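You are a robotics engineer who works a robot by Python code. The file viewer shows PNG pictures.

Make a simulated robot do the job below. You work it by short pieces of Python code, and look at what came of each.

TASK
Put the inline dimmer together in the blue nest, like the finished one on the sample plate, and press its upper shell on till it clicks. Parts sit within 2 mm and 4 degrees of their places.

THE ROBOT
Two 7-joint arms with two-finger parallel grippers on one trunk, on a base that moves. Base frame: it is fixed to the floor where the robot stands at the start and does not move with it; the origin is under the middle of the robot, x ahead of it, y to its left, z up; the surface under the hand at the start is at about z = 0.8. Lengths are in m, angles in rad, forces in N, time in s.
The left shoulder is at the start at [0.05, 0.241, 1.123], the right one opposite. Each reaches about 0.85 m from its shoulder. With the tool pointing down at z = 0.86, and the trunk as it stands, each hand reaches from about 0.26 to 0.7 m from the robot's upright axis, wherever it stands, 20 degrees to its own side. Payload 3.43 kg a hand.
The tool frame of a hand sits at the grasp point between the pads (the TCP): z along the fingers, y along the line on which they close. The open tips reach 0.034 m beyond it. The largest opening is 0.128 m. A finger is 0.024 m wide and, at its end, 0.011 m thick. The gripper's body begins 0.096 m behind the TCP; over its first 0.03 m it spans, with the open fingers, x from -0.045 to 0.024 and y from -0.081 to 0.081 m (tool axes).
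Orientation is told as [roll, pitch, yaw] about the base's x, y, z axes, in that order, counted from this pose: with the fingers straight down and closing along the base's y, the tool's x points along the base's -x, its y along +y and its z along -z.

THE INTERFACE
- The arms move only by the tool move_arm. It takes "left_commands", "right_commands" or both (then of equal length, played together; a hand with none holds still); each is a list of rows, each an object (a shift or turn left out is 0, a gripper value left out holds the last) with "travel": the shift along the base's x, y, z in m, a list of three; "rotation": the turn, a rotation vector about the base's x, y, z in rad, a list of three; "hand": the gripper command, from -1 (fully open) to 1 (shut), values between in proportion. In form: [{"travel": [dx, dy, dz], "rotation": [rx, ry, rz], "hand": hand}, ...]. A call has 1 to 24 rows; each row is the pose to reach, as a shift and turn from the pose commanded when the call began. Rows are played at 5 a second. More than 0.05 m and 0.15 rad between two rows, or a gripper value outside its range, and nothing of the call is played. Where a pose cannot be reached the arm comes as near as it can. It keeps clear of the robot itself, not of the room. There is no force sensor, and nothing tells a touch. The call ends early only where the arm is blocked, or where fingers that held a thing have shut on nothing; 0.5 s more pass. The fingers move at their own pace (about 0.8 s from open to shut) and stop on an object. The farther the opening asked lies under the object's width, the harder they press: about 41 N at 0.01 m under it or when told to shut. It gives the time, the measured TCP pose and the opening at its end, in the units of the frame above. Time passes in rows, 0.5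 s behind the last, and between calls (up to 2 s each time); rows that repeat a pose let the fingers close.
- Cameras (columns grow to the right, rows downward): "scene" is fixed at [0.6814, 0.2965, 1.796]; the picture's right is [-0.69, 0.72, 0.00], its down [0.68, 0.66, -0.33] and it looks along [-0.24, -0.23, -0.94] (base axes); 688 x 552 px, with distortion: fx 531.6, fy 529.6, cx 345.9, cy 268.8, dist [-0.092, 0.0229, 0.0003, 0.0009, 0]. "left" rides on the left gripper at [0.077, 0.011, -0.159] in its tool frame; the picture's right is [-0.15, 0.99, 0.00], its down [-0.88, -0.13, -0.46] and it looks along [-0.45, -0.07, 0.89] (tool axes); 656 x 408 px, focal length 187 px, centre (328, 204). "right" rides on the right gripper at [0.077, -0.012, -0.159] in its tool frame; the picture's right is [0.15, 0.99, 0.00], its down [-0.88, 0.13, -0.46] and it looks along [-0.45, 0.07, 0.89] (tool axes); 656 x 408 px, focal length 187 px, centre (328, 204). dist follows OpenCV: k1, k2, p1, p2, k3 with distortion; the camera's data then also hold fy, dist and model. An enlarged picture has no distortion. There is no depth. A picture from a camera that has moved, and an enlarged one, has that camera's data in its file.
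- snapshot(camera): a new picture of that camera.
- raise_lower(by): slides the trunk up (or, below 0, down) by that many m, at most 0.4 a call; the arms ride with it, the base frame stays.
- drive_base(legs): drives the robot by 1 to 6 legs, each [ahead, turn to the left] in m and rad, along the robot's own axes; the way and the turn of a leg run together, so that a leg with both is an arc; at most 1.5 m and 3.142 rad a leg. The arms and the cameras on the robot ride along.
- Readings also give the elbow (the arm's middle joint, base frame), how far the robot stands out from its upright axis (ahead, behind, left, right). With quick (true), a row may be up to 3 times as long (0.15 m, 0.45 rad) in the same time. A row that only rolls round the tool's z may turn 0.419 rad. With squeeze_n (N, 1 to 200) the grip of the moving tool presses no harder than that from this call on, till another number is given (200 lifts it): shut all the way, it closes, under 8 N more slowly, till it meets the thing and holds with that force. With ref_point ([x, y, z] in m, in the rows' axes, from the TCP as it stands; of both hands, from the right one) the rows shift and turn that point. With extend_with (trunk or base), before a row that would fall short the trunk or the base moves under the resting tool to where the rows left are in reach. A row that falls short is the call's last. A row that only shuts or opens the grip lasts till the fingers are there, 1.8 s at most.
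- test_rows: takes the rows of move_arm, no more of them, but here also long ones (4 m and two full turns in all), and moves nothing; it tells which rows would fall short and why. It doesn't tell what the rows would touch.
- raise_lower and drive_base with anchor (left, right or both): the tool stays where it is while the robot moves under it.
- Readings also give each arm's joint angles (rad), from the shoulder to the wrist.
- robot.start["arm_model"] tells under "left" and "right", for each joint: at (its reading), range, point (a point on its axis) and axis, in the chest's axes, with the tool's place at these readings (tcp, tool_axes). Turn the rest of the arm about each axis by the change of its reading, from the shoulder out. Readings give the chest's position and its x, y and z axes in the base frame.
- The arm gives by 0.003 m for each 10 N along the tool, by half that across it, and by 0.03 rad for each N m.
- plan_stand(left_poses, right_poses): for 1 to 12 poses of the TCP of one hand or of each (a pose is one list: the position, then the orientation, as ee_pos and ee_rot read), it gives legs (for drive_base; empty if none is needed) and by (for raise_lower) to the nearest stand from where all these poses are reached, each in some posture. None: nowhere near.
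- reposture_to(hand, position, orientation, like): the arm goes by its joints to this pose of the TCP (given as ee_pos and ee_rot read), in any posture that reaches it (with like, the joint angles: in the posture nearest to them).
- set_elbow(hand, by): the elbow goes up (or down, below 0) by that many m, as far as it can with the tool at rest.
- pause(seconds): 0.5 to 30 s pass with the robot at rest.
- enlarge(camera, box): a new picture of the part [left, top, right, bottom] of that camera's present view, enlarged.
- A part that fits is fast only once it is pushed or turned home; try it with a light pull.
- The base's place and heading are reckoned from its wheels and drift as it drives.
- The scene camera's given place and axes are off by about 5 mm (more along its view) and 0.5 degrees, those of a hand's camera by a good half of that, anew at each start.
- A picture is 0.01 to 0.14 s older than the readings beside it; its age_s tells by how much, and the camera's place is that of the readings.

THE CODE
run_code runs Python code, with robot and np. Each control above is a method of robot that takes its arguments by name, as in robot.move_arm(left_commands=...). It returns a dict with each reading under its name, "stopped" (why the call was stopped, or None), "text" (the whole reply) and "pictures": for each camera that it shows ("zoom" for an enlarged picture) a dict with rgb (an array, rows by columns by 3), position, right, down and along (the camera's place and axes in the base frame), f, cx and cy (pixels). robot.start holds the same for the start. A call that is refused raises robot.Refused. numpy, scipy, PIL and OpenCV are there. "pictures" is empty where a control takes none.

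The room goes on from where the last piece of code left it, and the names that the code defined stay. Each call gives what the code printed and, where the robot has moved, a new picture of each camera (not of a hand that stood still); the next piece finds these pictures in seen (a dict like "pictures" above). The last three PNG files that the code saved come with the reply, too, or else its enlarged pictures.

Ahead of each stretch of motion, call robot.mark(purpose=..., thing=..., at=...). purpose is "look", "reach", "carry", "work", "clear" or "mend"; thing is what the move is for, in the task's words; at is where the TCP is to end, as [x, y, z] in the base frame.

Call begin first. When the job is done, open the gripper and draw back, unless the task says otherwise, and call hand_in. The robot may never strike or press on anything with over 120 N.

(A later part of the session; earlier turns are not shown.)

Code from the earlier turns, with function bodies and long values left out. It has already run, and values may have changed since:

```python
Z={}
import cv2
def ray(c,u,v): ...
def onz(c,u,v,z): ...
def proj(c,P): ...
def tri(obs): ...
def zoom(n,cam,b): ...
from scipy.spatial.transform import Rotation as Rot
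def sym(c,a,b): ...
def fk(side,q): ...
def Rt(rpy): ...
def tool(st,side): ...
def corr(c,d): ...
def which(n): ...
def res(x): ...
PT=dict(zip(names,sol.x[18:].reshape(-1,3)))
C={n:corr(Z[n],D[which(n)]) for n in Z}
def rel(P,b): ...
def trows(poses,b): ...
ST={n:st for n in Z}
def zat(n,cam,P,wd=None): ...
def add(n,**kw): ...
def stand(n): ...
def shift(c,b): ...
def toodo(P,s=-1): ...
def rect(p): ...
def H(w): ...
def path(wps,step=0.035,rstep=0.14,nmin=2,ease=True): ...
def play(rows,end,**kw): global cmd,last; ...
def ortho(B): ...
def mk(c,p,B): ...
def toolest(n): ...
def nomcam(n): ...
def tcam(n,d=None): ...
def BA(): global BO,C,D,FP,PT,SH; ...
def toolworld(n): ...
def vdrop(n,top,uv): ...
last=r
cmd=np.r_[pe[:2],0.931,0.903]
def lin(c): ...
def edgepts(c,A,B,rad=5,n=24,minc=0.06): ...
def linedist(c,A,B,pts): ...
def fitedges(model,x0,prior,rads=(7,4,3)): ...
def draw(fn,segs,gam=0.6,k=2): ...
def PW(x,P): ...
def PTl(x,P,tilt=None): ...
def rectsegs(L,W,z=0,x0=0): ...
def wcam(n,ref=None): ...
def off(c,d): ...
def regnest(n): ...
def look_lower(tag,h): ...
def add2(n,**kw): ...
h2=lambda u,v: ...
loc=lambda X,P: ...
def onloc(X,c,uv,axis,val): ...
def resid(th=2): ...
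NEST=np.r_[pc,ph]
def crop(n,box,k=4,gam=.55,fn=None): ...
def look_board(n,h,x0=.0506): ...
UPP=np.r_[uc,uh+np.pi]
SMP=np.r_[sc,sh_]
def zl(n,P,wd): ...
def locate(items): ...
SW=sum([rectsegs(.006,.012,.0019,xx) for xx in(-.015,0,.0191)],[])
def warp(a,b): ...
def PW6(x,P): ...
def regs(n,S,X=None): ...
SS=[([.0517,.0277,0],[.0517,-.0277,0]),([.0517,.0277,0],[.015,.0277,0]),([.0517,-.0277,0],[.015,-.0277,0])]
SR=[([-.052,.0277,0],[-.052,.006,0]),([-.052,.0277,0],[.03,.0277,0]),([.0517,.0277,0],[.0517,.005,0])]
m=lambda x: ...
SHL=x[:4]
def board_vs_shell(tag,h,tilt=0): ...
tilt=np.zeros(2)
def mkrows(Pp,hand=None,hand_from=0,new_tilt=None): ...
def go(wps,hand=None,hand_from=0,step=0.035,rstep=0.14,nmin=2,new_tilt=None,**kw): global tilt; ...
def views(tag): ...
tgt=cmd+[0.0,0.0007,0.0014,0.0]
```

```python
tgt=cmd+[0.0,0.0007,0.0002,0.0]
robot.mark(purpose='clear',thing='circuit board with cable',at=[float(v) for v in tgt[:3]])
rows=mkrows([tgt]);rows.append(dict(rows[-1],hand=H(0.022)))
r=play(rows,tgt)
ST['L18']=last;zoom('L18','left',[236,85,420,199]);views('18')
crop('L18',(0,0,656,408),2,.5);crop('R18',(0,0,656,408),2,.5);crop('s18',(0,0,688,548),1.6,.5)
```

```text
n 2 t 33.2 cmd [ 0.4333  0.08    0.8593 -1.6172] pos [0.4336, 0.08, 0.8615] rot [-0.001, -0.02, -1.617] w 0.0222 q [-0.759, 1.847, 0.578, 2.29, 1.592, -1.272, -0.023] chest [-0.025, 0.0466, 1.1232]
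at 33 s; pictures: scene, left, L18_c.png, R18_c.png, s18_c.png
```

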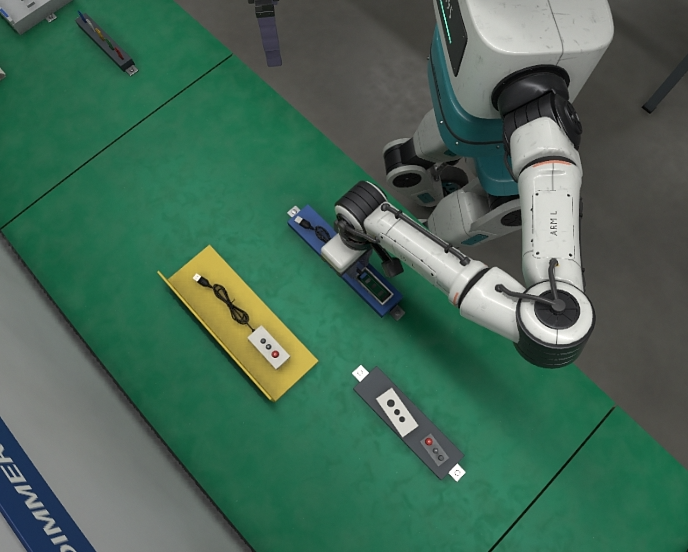

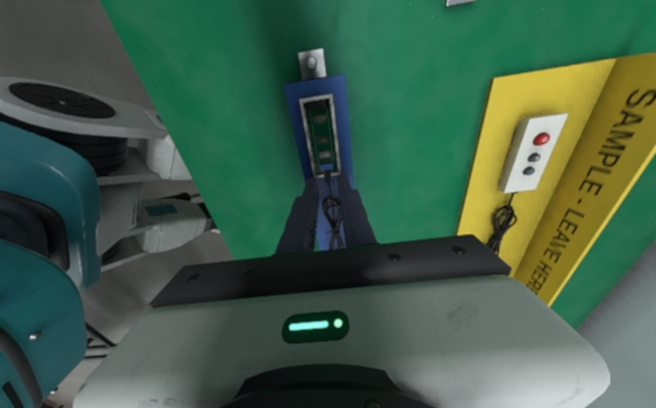

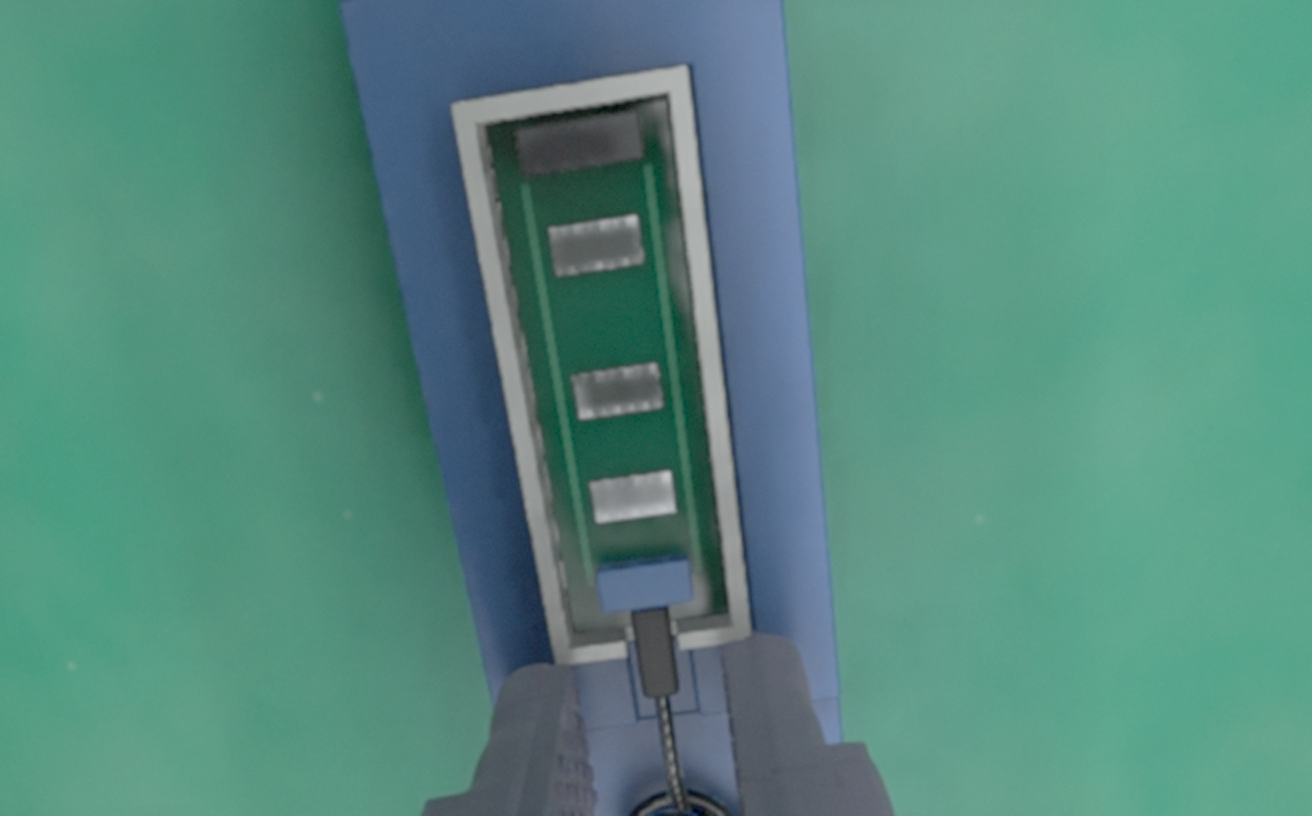

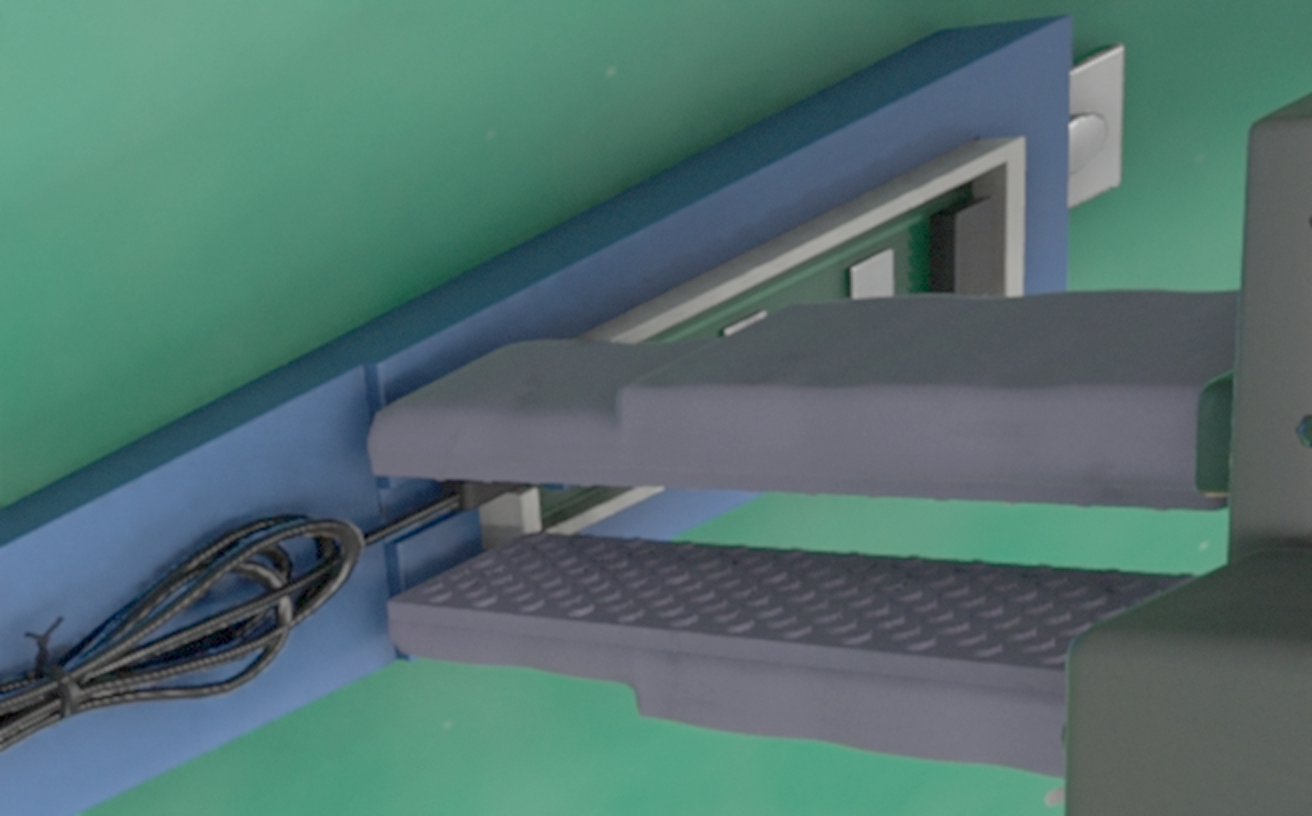

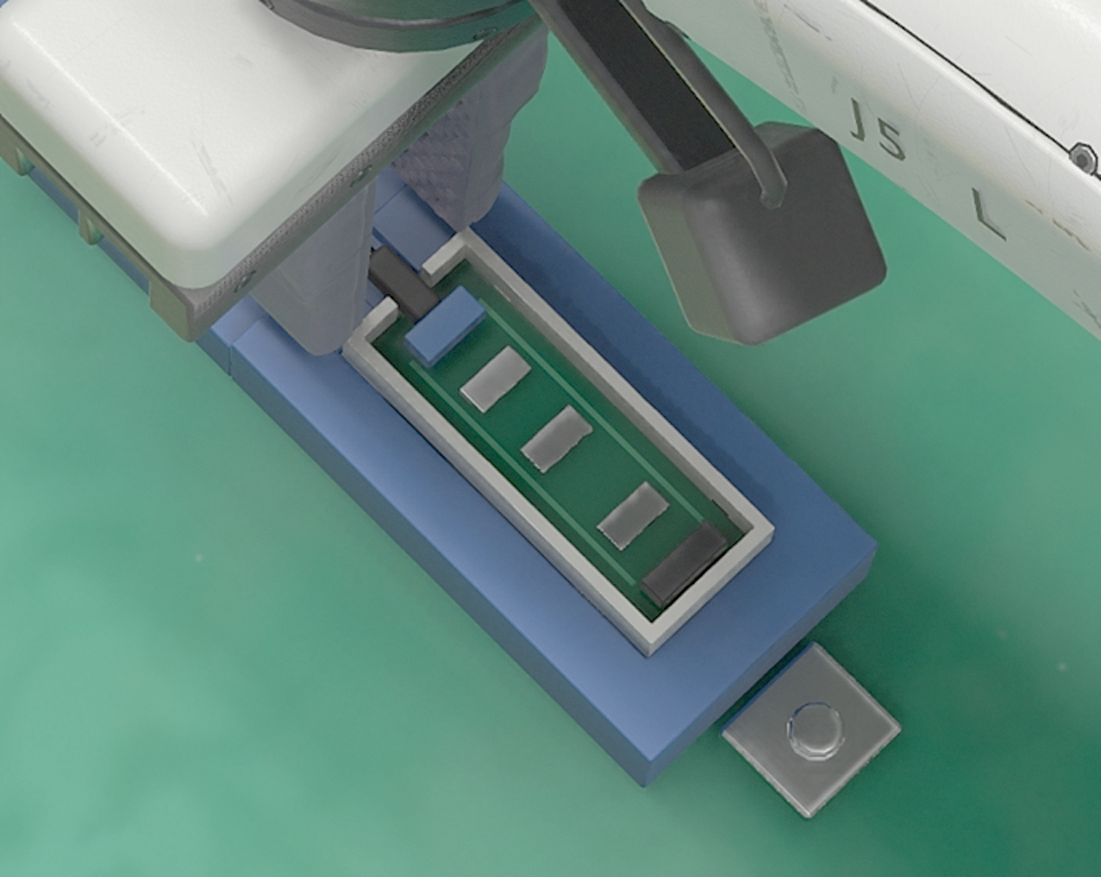

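```python
kc,_,_,kh=rect('k');PAD=np.r_[kc,kh+np.pi]
for k in['red','plus','minus']:print(k,loc(PAD,PT[k]))
gP=toodo((PT['plus']+PT['minus'])/2);gyP=kh-BO[-1][2]-0.002;print(gP,gyP)
robot.mark(purpose='reach',thing='button pad',at=[float(gP[0]),float(gP[1]),0.849])
Pp=path([cmd+[0.0,0.002,0.022,0.06],[0.50,0.25,0.91,-0.1],[gP[0]-.004,gP[1]-.008,0.885,gyP-.15],[gP[0],gP[1],0.864,gyP]],rstep=.145);print(Pp[:4],len(Pp))
r=go([cmd+[0.0,0.002,0.022,0.06],[0.50,0.25,0.91,-0.1],[gP[0]-.004,gP[1]-.008,0.885,gyP-.15],[gP[0],gP[1],0.864,gyP]],rstep=.145,new_tilt=[0,0])
ST['L19']=last;zoom('L19','left',[255,125,401,216]);views('19')
```

```text
red [0.0172 0.0001 0.0089]
plus [-0.0018 -0.0002  0.0088]
minus [-0.0169 -0.0003  0.0089]
[0.5839 0.4162 0.8219] 1.3754728110194228
[[ 0.4333  0.0812  0.8767 -1.5783]
 [ 0.4346  0.0892  0.8881 -1.4356]
 [ 0.4386  0.1019  0.8942 -1.2907]
 [ 0.4442  0.1172  0.8987 -1.1458]] 22
n 22 t 38.2 cmd [0.5839 0.4162 0.864  1.3755] pos [0.5843, 0.4148, 0.8628] rot [-0.002, -0.002, 1.377] w 0.0218 q [-0.731, 1.098, 1.103, 1.532, 1.196, -1.848, 1.607] chest [-0.0249, 0.0466, 1.123]
at 38 s; pictures: scene, left, 200_zoom.png, 202_zoom.png, 204_zoom.png
```

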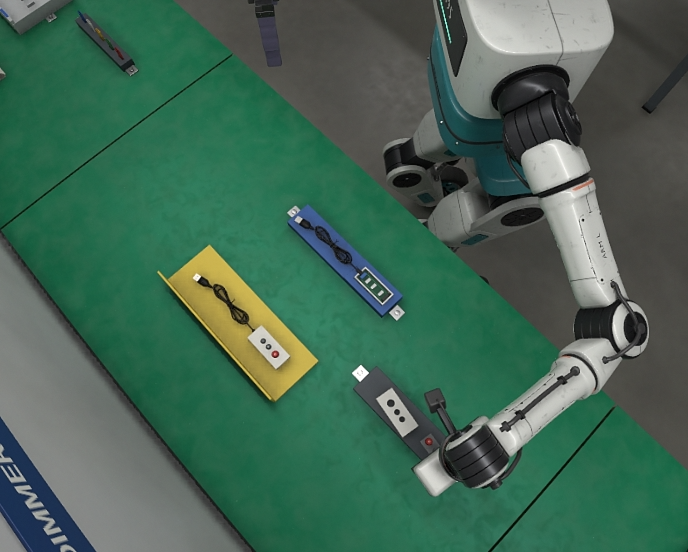

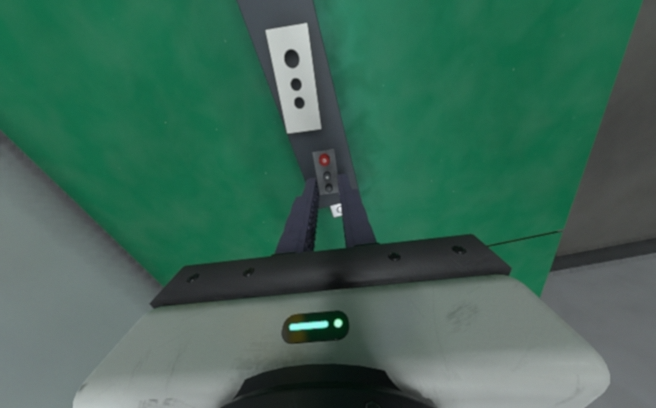

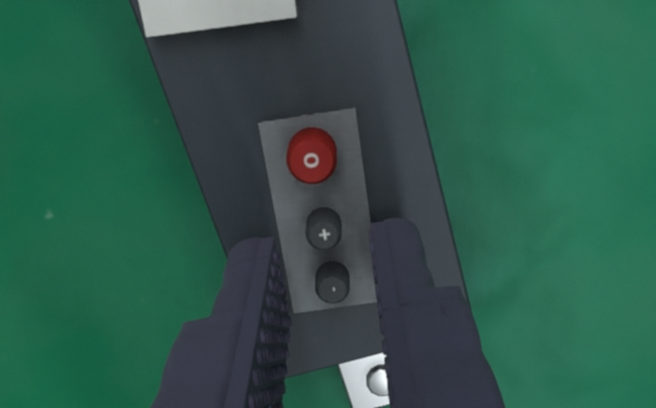

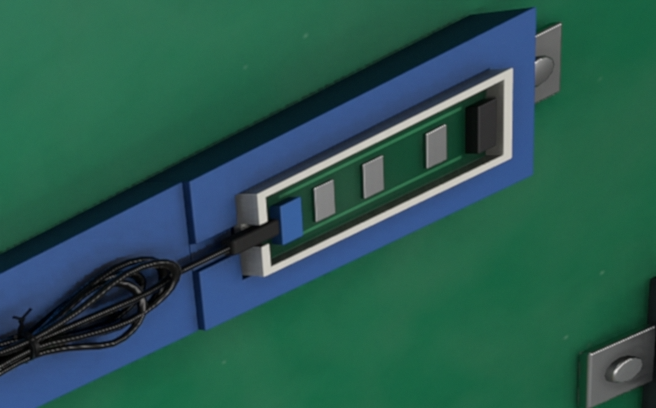

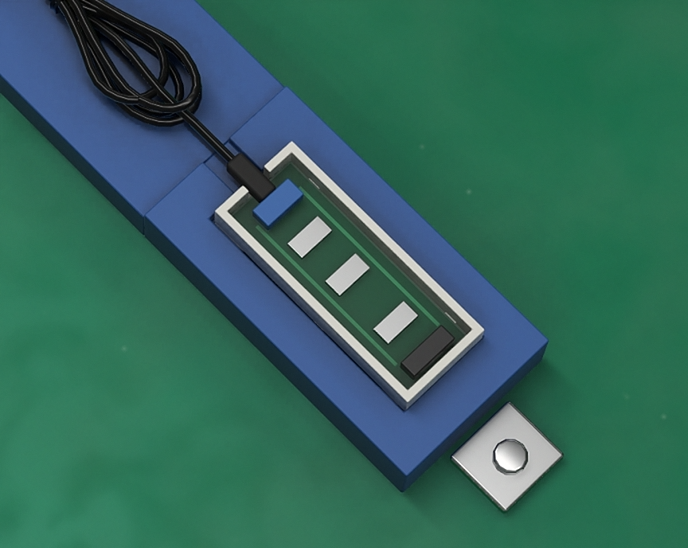

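```python
cs,cr=regs('s19',SS),regs('R19',SR)
m=lambda x:[(c,PW6(x,A),PW6(x,B)) for c in(cs,cr) for A,B in rectsegs(.0759,.0299)+rectsegs(.0711,.0252)]
x=fitedges(m,np.r_[SHL+[0,.001,0,0],0,0],[.001,.001,.001,.01,.02,.02],rads=(3,2.5,2.5));print('shell',x,loc(NEST,x[:3]),x[3]-NEST[3]);SHL=x[:4]
m=lambda x:[(c,PW6(x,A),PW6(x,B)) for c in(cs,cr) for A,B in SW+rectsegs(.0063,.0141,.0043,-.0278)]
x=fitedges(m,np.r_[SHL-[0,0,.005,0],0,0],[.002,.002,.002,.02,.03,.03],rads=(5,3,2.5));print('board',loc(SHL,x[:3]),x[3]-SHL[3],x[4:]);BRD2=x
zl('L19u',UPP[:3],220)
p,R=locate([('L19',PAD,rectsegs(.0521,.0239)[1::2]+[([.026,s*.012,0],[0,s*.012,0]) for s in(1,-1)]),('L19u',UPP,rectsegs(.0806,.0346))])
print('pad in tool',R.T@(PAD[:3]-p),[R.T@(PT[k]-p) for k in['red','plus','minus']])
t=tcam('L19')
for uv in[(311.5,160),(324.5,234.5),(333.5,289)]:print(onz(t,*uv,(R.T@(PT['plus']-p))[2]))
# holes of the upper shell
g=Z['upper']['rgb'].mean(2);n,lab,stt,cen=cv2.connectedComponentsWithStats((g<140).astype(np.uint8))
for i in range(1,n):
    if 1000<stt[i,4]<6000:
        P=onz(C['upper'],*cen[i],UPP[2]);print('hole',loc(UPP,P),2*np.sqrt(stt[i,4]/np.pi)*np.linalg.norm(onz(C['upper'],cen[i][0]+1,cen[i][1],UPP[2])-P))
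print('sample red',loc(SMP,PT['sred']))
crop('L19',(150,60,500,360),3,.5);crop('L19u',(0,0,656,408),1.5,.6);crop('L5tray',(320,210,460,360),6,.5)
```

```text
edge fit n 72 med 0.23 per edge [0.0, 0.3, -0.2]
s19 px shift [ 0.1154 -0.8932]
edge fit n 72 med 0.06 per edge [-0.1, 0.0, 0.0]
R19 px shift [-0.0884  0.9962]
edge fit n 365 med 0.16 per edge [-0.0, 0.0, 0.1, 0.2, -0.1, -0.2, 0.1, -0.1, 0.0, -0.1, -0.4, -0.4, 0.7, 0.3, 0.2, 0.2]
shell [0.4346 0.1308 0.8263 1.5256 0.0007 0.0022] [0.0004 0.0004 0.0071] -0.001055686699898306
edge fit n 768 med 0.35 per edge [0.3, 0.4, 0.8, 0.9, 0.3, 0.4, 0.9, 0.8, 0.2, 0.9, 1.2, 0.4, 0.5, 0.1, 1.1, 0.2, -0.1, 0.3, 0.3, -0.6, 0.1, -0.0, 0.2, -0.3, 0.2, -0.2, -0.1, -0.1, 0.8, -0.9, -0.1, 0.4]
board [-0.0001 -0.0004 -0.0053] -0.002736299995675484 [-0.0103  0.0102]
edge fit n 192 med 0.28 per edge [-0.1, 0.2, 0.2, -0.3, -0.4, 0.0, -0.3, -0.6]
corr [ 0.0005  0.0015 -0.0003  0.0013  0.     -0.0011] tool [0.5803 0.4202 0.8621] [-0.0012 -0.0029  1.3825] odo-cmd [ 0.      0.0007 -0.0019]
pad in tool [ 0.0102 -0.0003  0.049 ] [array([ 0.0274, -0.0005,  0.04  ]), array([ 0.0084, -0.0001,  0.0402]), array([-0.0067,  0.    ,  0.0402])]
[ 0.0273 -0.0003  0.0402]
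[0.0082 0.0001 0.0402]
[-0.0067  0.0002  0.0402]
hole [0.0191 0.0001 0.    ] 0.014060015079698429
hole [0.0001 0.0001 0.    ] 0.01086113155599403
hole [-0.0149  0.0001  0.    ] 0.010862903932961448
sample red [0.019  0.     0.0051]
at 38 s; pictures: L19_c.png, L19u_c.png, L5tray_c.png
```

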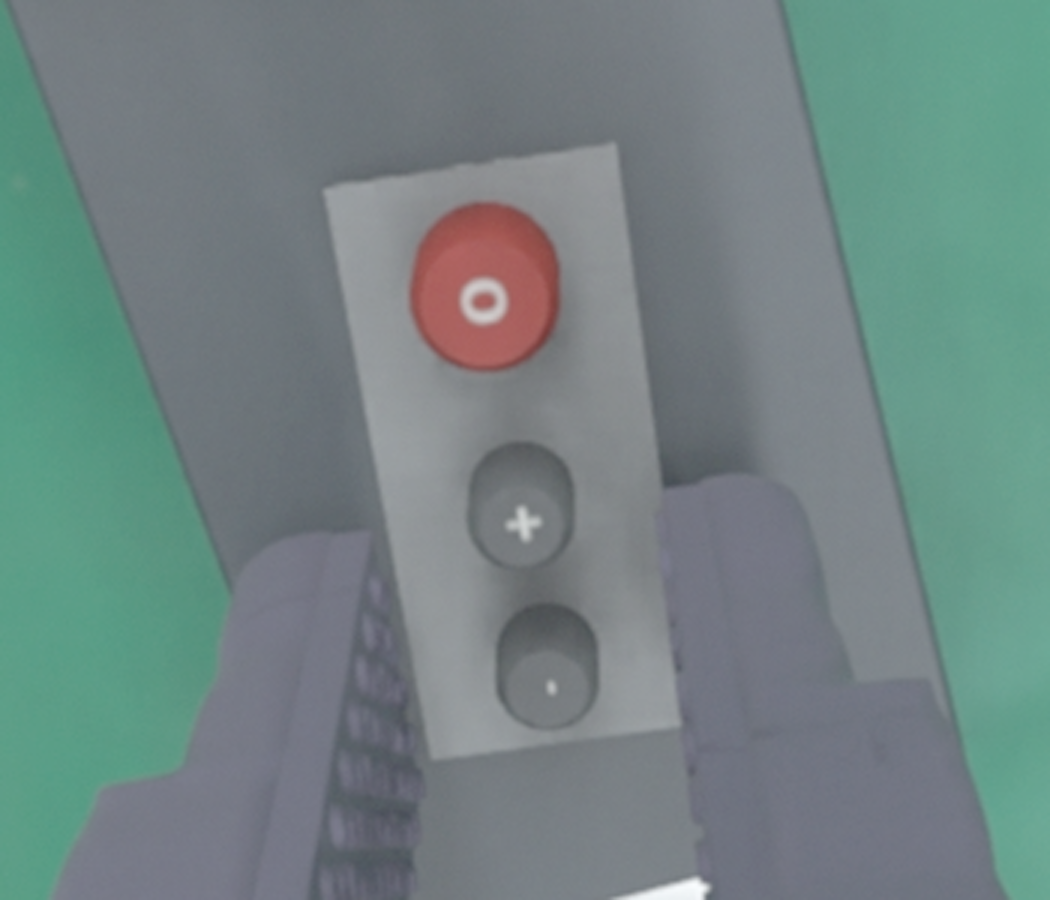

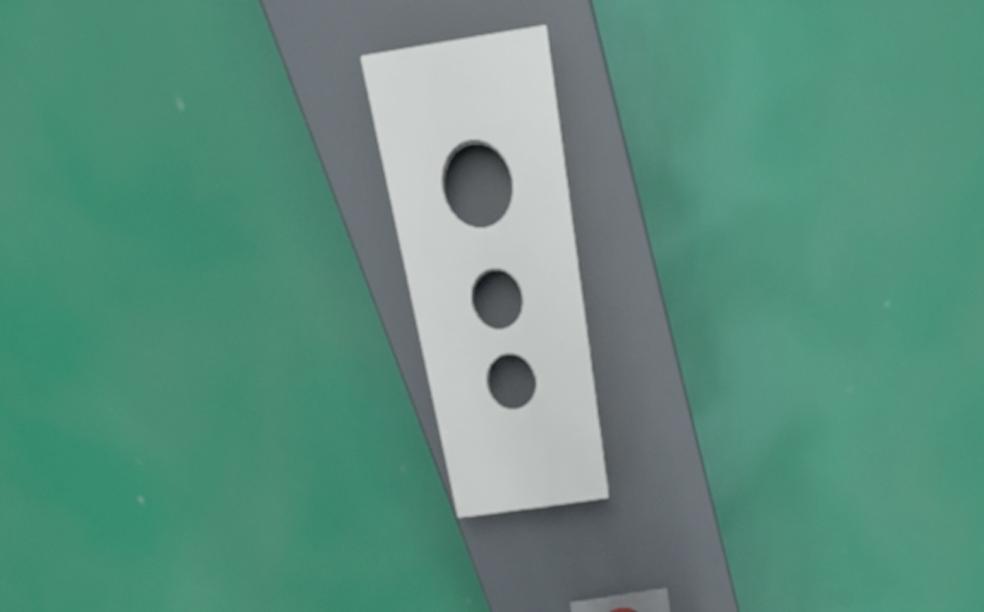

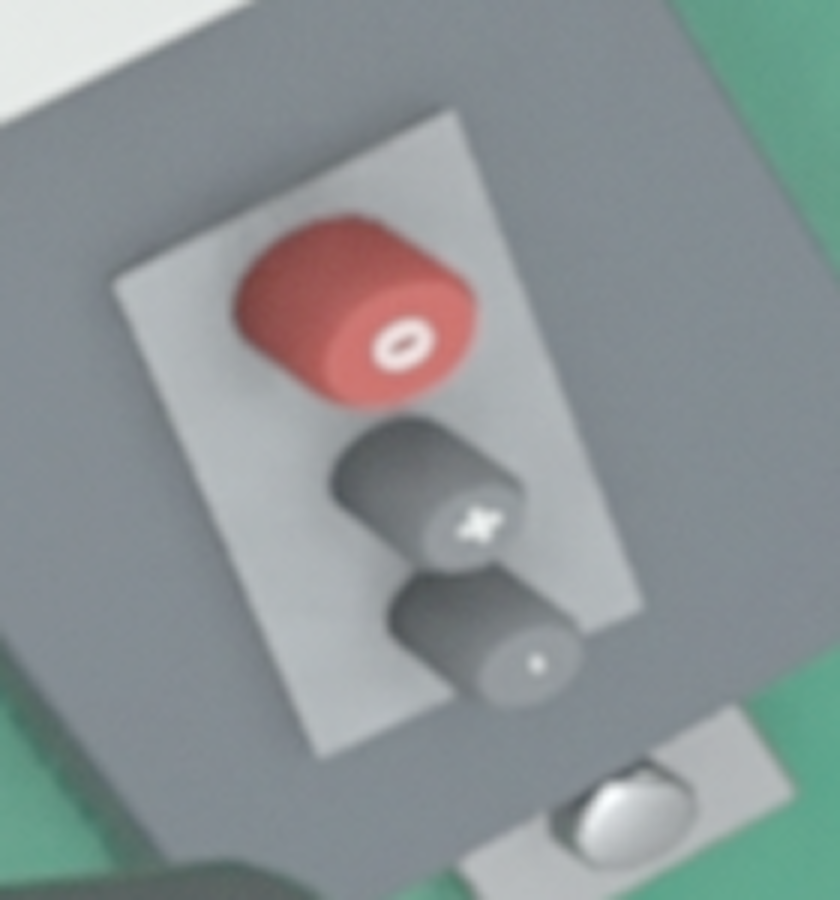

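```python
tgt=cmd+[0,-0.0003,-0.0135,-0.004]
robot.mark(purpose='reach',thing='button pad',at=[float(v) for v in tgt[:3]])
rows=mkrows(path([tgt],step=0.008));rows.append(dict(rows[-1],hand=1.0))
r=play(rows,tgt,squeeze_n=12)
ST['L20']=last;zoom('L20','left',[255,125,401,216]);zl('L20u',UPP[:3],230)
p,R=locate([('L20u',UPP,rectsegs(.0806,.0346))]);print(R.T@(PAD[:3]-p));crop('L20',(0,0,656,408),2,.5)
```

```text
n 3 t 40.3 cmd [0.5839 0.4159 0.8505 1.3715] pos [0.5843, 0.4159, 0.851] rot [-0.002, 0.0, 1.375] w 0.0084 q [-0.752, 1.094, 1.075, 1.527, 1.208, -1.803, 1.611] chest [-0.0242, 0.0469, 1.1242]
edge fit n 96 med 0.1 per edge [-0.2, 0.0, -0.2, 0.0]
corr [-0.0002  0.0005 -0.001   0.0003  0.0001 -0.0005] tool [0.5804 0.419  0.8493] [-0.0013 -0.0003  1.3825] odo-cmd [ 0.0001 -0.0002 -0.0012]
[ 0.0089 -0.      0.0363]
at 40 s; pictures: scene, left, L20_c.png
```

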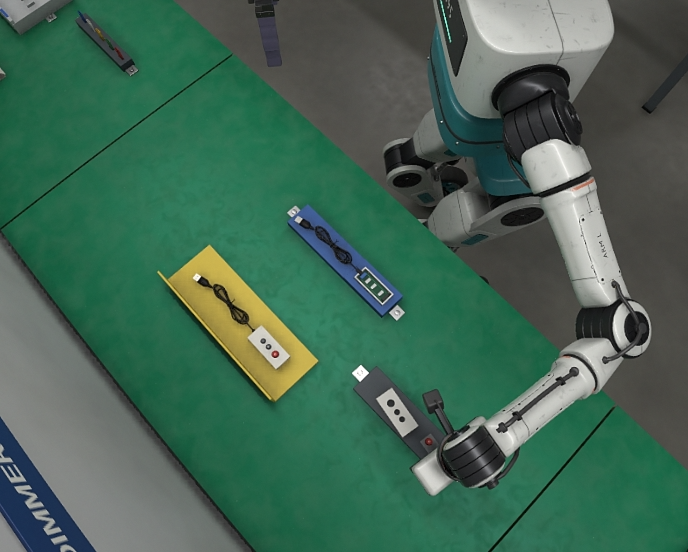

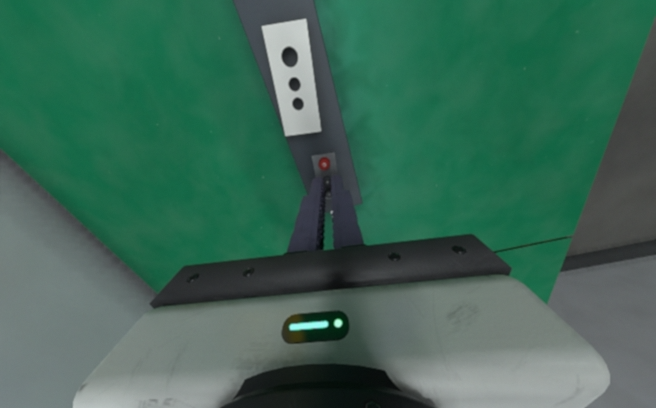

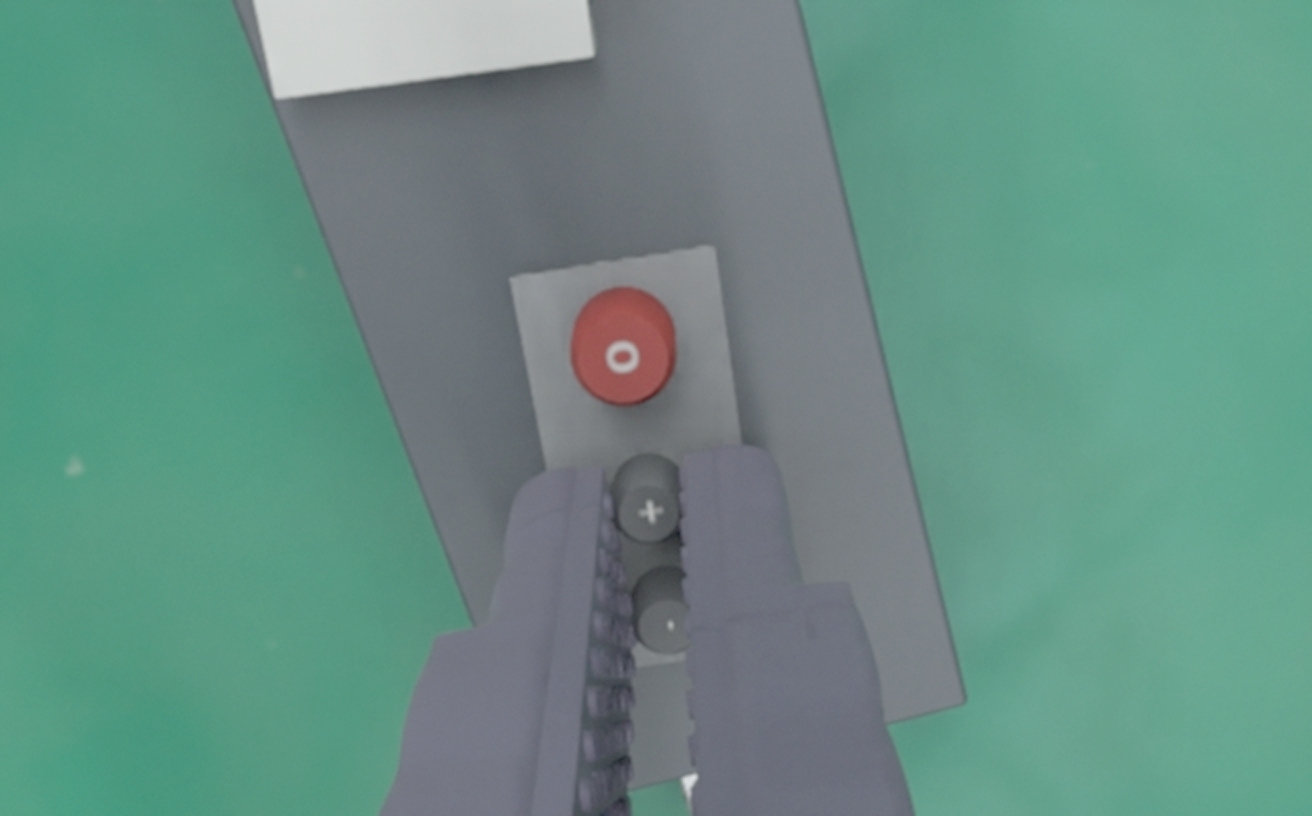

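```python
t=tcam('L20');bt=[onz(t,*h2(*uv),.0277) for uv in[(622.5,357.5),(651,511.5),(670,625)]];print(bt)
g=toodo(PW(SHL,[-bt[1][0],bt[1][1],0]))+[-0.001,0.0005,0];gy=-1.6212-0.001;print(g)
robot.mark(purpose='carry',thing='button pad',at=[float(g[0]),float(g[1]),0.861])
r=go([cmd+[0,-0.001,0.024,-0.08],[0.51,0.27,0.905,-0.1],[g[0]+.002,g[1]+.006,0.883,gy+.1],[g[0],g[1],0.868,gy]],rstep=.145)
ST['L21']=last;zoom('L21','left',[245,118,411,221]);views('21')
crop('L21',(0,0,656,408),2,.5);crop('R21',(0,0,656,408),2,.5);crop('s21',(0,0,688,548),1.6,.5)
```

```text
[array([ 0.0262, -0.0003,  0.0277]), array([0.0073, 0.0002, 0.0277]), array([-0.0076,  0.0003,  0.0277])]
[0.4344 0.1219 0.8263]
n 22 t 45.8 cmd [ 0.4344  0.1219  0.868  -1.6222] pos [0.435, 0.1198, 0.8687] rot [-0.002, 0.004, -1.616] w 0.0084 q [-0.831, 1.602, 0.747, 2.33, 1.529, -1.497, -0.124] chest [-0.0242, 0.0469, 1.1243]
at 46 s; pictures: scene, left, L21_c.png, R21_c.png, s21_c.png
```

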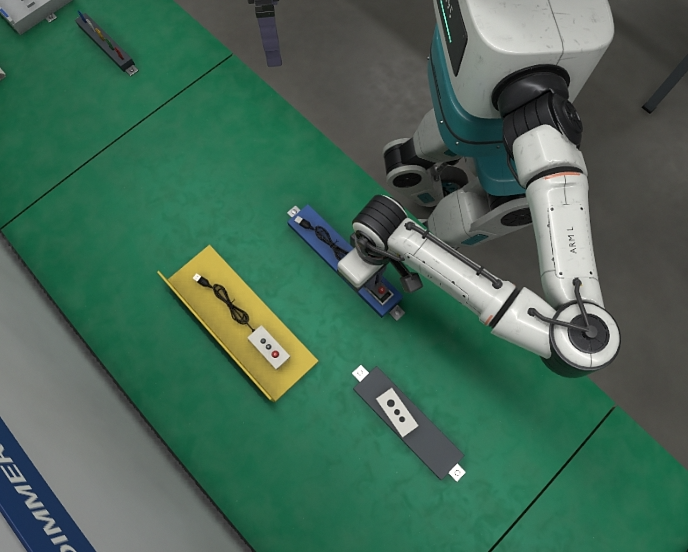

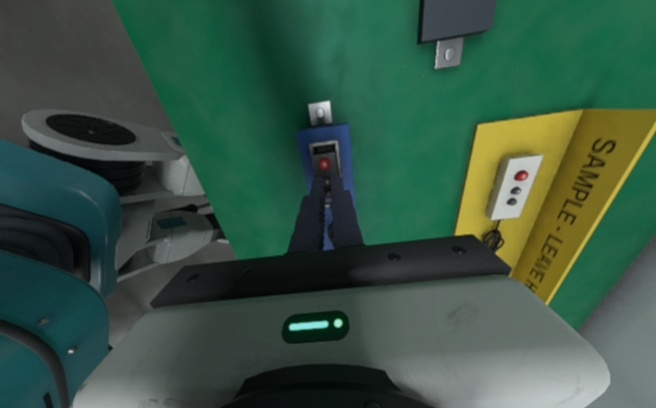

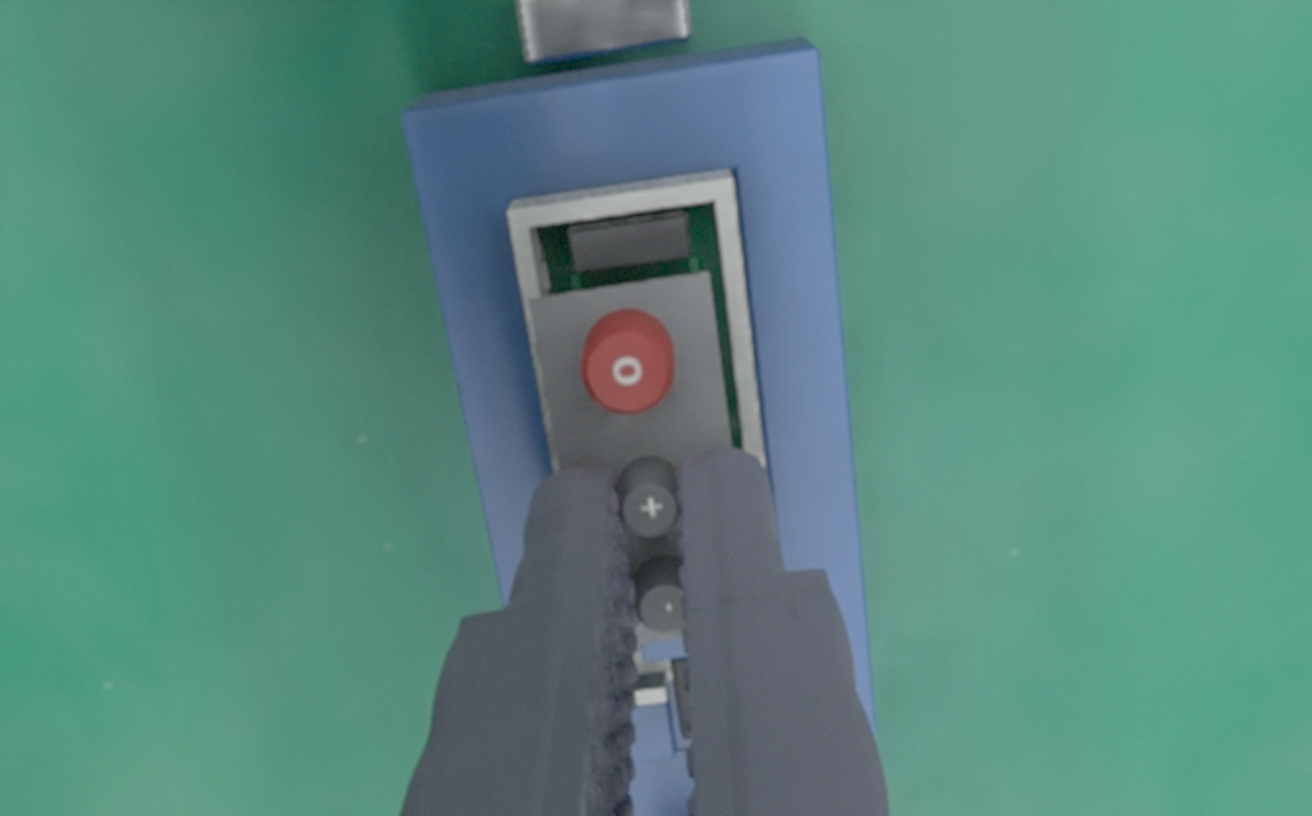

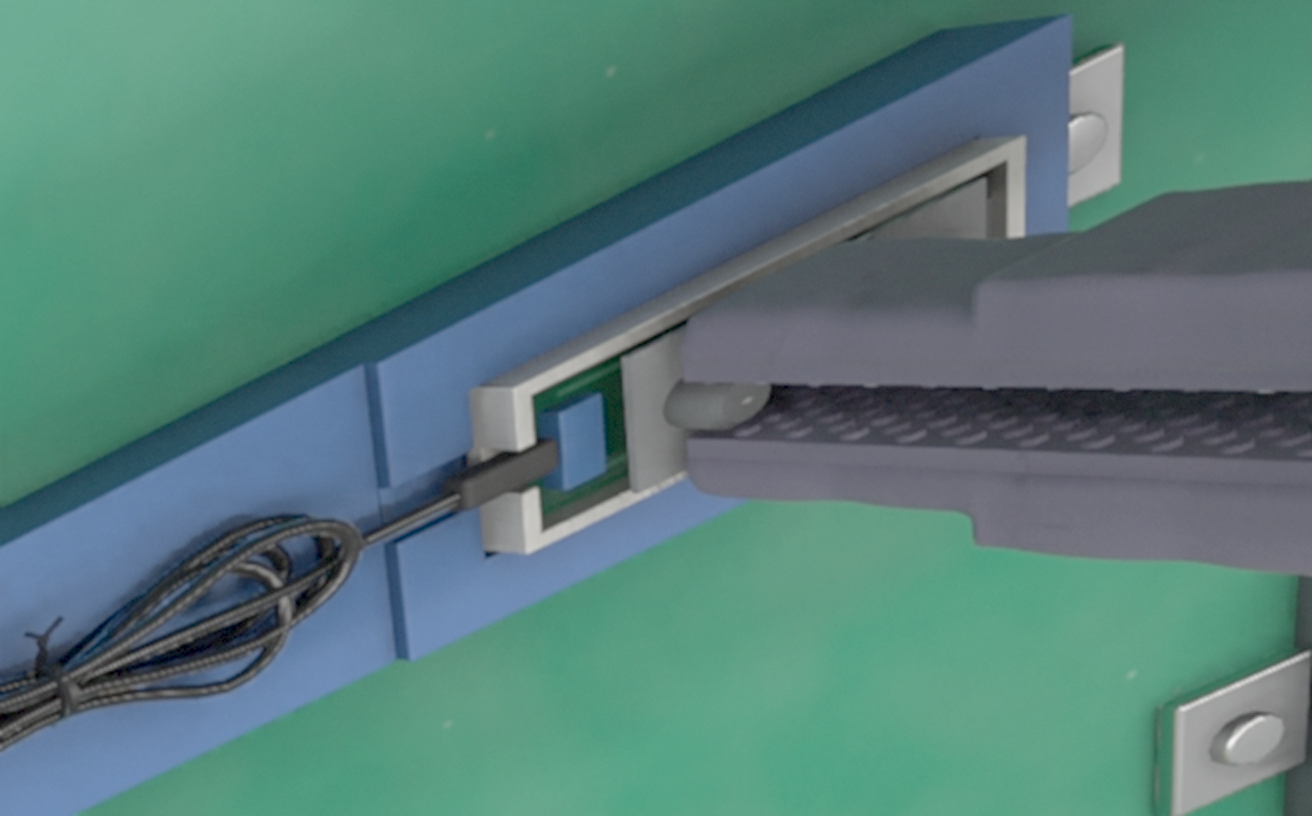

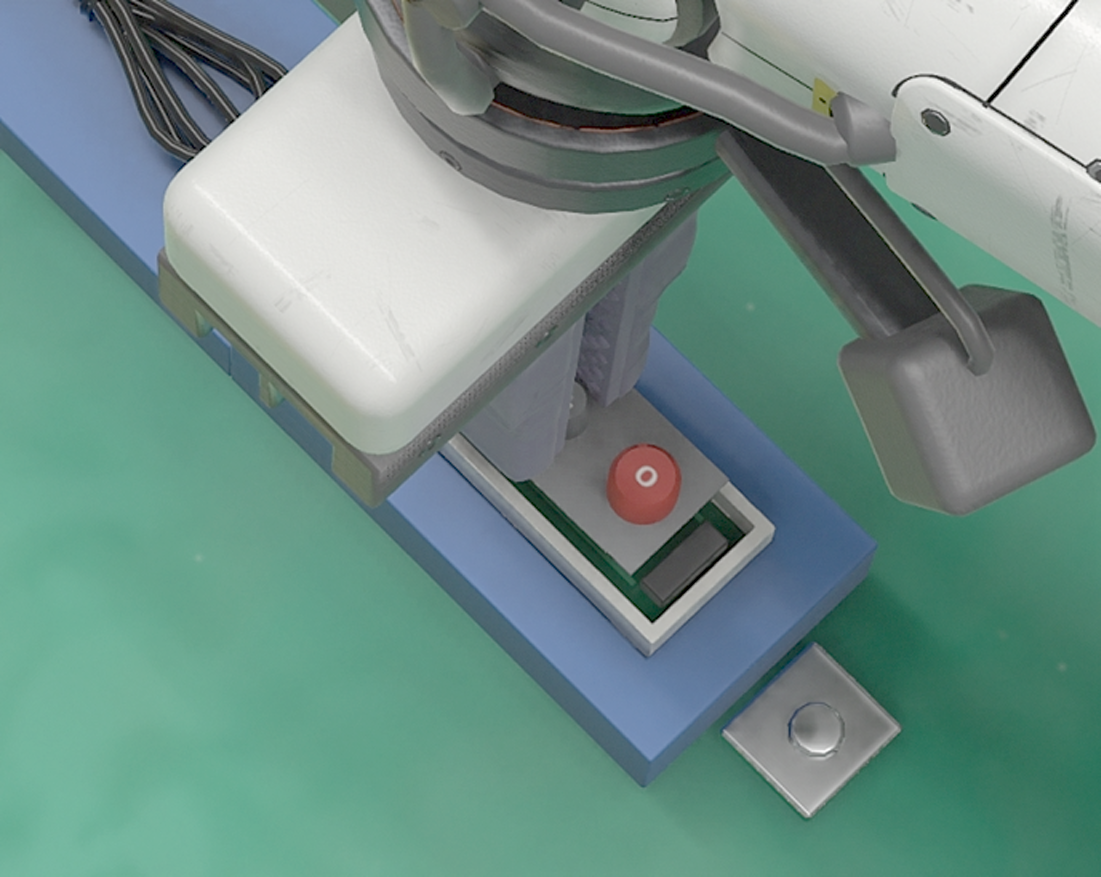

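```python
# pad frame from here on: origin under the plus button, on the pad's top face
PX0,PX1,PWd=-.0242,.0279,.01195
def pad_vs_shell(tag,g0):
    cs,cr=regs('s'+tag,SS),regs('R'+tag,SR);t=tcam('L'+tag);lin(t)
    PS=[([PX1,PWd,0],[PX1,-PWd,0]),([PX1,PWd,0],[.008,PWd,0]),([PX1,-PWd,0],[.008,-PWd,0])]
    xp=np.array([.0072,.0001,.0366,.012])
    xp=fitedges(lambda x:[(t,PTl(x,A),PTl(x,B)) for A,B in PS],xp,[.0005,.0001,.0001,.01],rads=(3,2.5))
    L,W=.03795,.01495
    S=[([.0355,.0126,0],[.0355,-.0126,0]),([L,W,0],[.005,W,0]),([L,-W,0],[.005,-W,0]),([.0355,-.0126,0],[.005,-.0126,0])]+[(loc(SHL,PW(NEST,A)),loc(SHL,PW(NEST,B))) for A,B in[([.05,.0277,0],[-.02,.0277,0]),([.05,-.0277,0],[-.03,-.0277,0]),([.0517,.0277,0],[.0517,-.0277,0])]]
    ms=lambda x:[(t,PTl(x,A),PTl(x,B)) for A,B in S]
    xs=fitedges(ms,[xp[0]-g0[0],xp[1]+g0[1],xp[2]+g0[2],0],[.003,.003,.0007,.02],rads=(6,4,2.5));print('pad',xp,'shell',xs)
    x0=np.r_[PW(SHL,[xp[0]-xs[0],xs[1]-xp[1],xs[2]-xp[2]]),SHL[3]+xp[3]-xs[3],0,0]
    m=lambda x:[(cr,PW6(x,A),PW6(x,B)) for A,B in[([PX0,PWd,0],[PX0,-PWd,0]),([PX1,PWd,0],[PX1,.004,0]),([PX0,PWd,0],[PX0+.008,PWd,0]),([PX1,PWd,0],[PX1-.012,PWd,0])]]+[(cs,PW6(x,A),PW6(x,B)) for A,B in PS]
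    x=fitedges(m,x0,[.002,.002,.002,.02,.005,.005],rads=(4,3,2.5));print('pad in shell',loc(SHL,x[:3]),x[3]-SHL[3],x[4:],'hand cam',loc(SHL,x0[:3]),x0[3]-SHL[3])
    draw('o1.png',ms(xs)+[(t,PTl(xp,A),PTl(xp,B)) for A,B in PS]);draw('o2.png',m(x))
    print('odo-cmd',toodo(PW(SHL,[-xs[0],xs[1],xs[2]]))-cmd[:3])
pad_vs_shell('21',[-.001,.001,.0055])
t=tcam('L21');print([onz(t,*h2(*uv),.0277) for uv in[(627.5,371),(651.5,507),(668.5,607)]])
```

```text
edge fit n 72 med 0.43 per edge [-0.0, 0.5, -0.4]
s21 px shift [ 0.2802 -1.0202]
edge fit n 70 med 0.09 per edge [0.1, -0.0, -0.0]
R21 px shift [-0.5711  1.035 ]
edge fit n 72 med 0.21 per edge [-0.0, 0.6, -0.2]
edge fit n 168 med 0.23 per edge [-0.0, 0.1, -0.7, 0.4, -0.2, 0.0, -0.0]
pad [0.0075 0.0001 0.0366 0.01  ] shell [ 0.0079  0.0012  0.042  -0.005 ]
edge fit n 137 med 0.26 per edge [None, 0.1, 0.0, -0.3, -0.1, 0.6, -0.8]
pad in shell [-0.0004  0.0015  0.0051] 0.008629520829557924 [ 0.0027 -0.0001] hand cam [-0.0004  0.0011  0.0054] 0.014978310002782269
odo-cmd [ 0.     -0.001   0.0003]
[array([ 0.0262, -0.0002,  0.0277]), array([0.0074, 0.0002, 0.0277]), array([-0.0076,  0.0004,  0.0277])]
at 46 s; pictures: o1.png, o2.png
```

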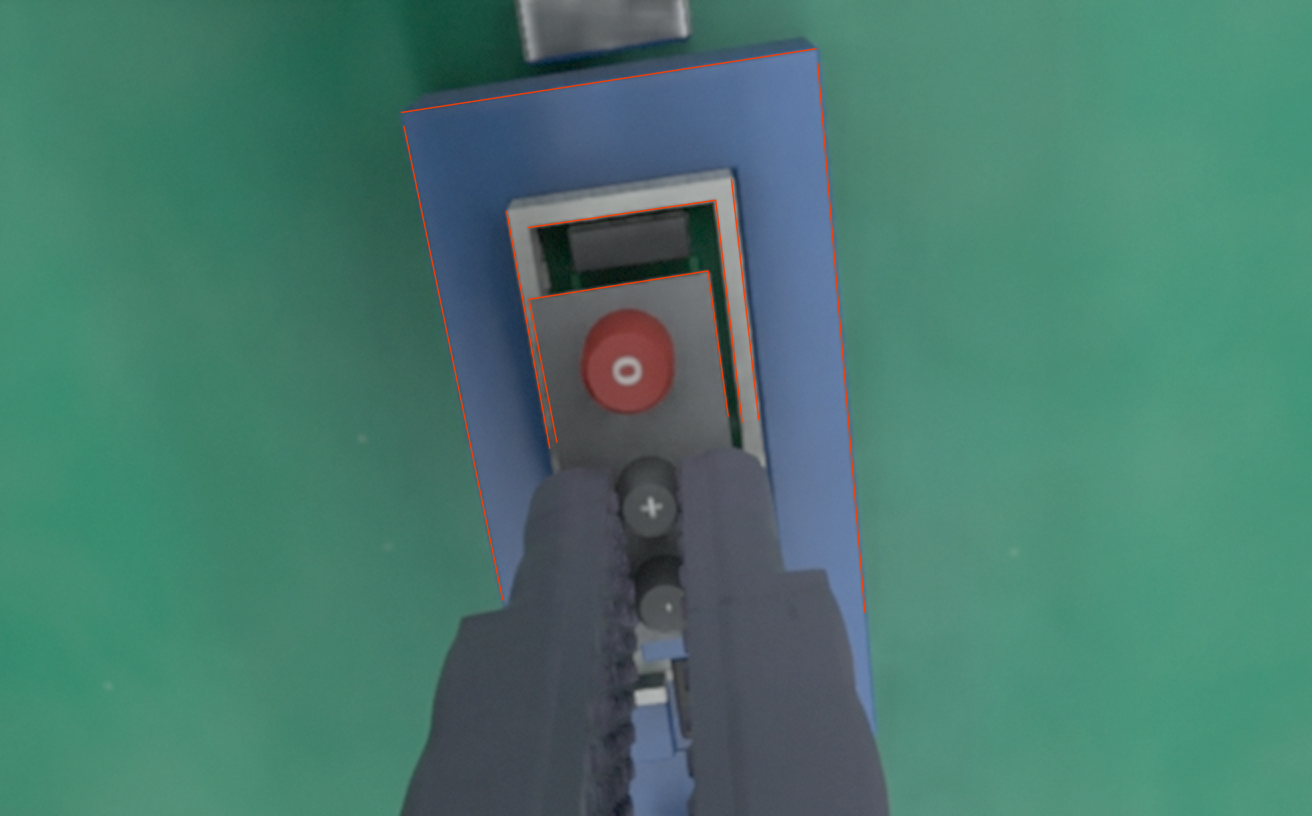

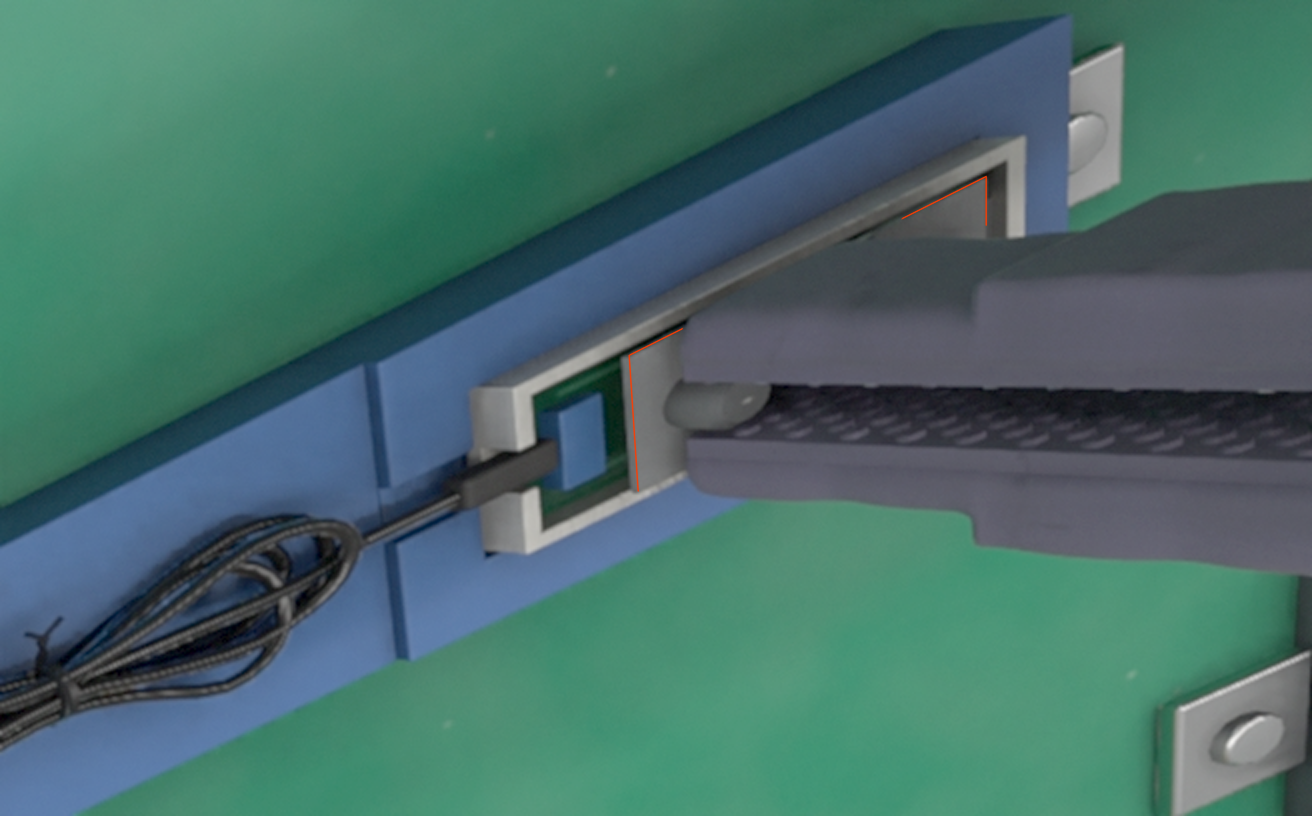

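```python
r=go([cmd+[0.0010,0.0003,-0.0028,-0.009]],step=0.002)
ST['L22']=last;zoom('L22','left',[245,118,411,221]);views('22');pad_vs_shell('22',[0,0,.0025])
```

```text
n 2 t 46.6 cmd [ 0.4354  0.1222  0.8652 -1.6312] pos [0.4347, 0.1215, 0.8656] rot [-0.001, 0.001, -1.624] w 0.0084 q [-0.834, 1.6, 0.74, 2.328, 1.522, -1.491, -0.136] chest [-0.0242, 0.0469, 1.1242]
edge fit n 72 med 0.39 per edge [-0.0, 0.5, -0.4]
s22 px shift [ 0.2553 -1.0037]
edge fit n 70 med 0.08 per edge [0.1, 0.0, -0.1]
R22 px shift [-0.3825  0.8209]
edge fit n 72 med 0.39 per edge [0.0, 0.7, -0.3]
edge fit n 168 med 0.24 per edge [0.0, 0.1, -0.6, 0.4, -0.2, -0.1, -0.0]
pad [0.0075 0.0001 0.0366 0.0116] shell [0.0072 0.0006 0.039  0.0027]
edge fit n 151 med 0.11 per edge [-0.0, -0.0, -0.0, 0.0, -0.0, 0.9, -0.6]
pad in shell [0.0001 0.0007 0.0024] 0.0005340135887952346 [ 0.0031 -0.0009] hand cam [0.0003 0.0005 0.0024] 0.008838528076607455
odo-cmd [-0.0004 -0.0006  0.0001]
at 47 s; pictures: scene, o1.png, o2.png
```

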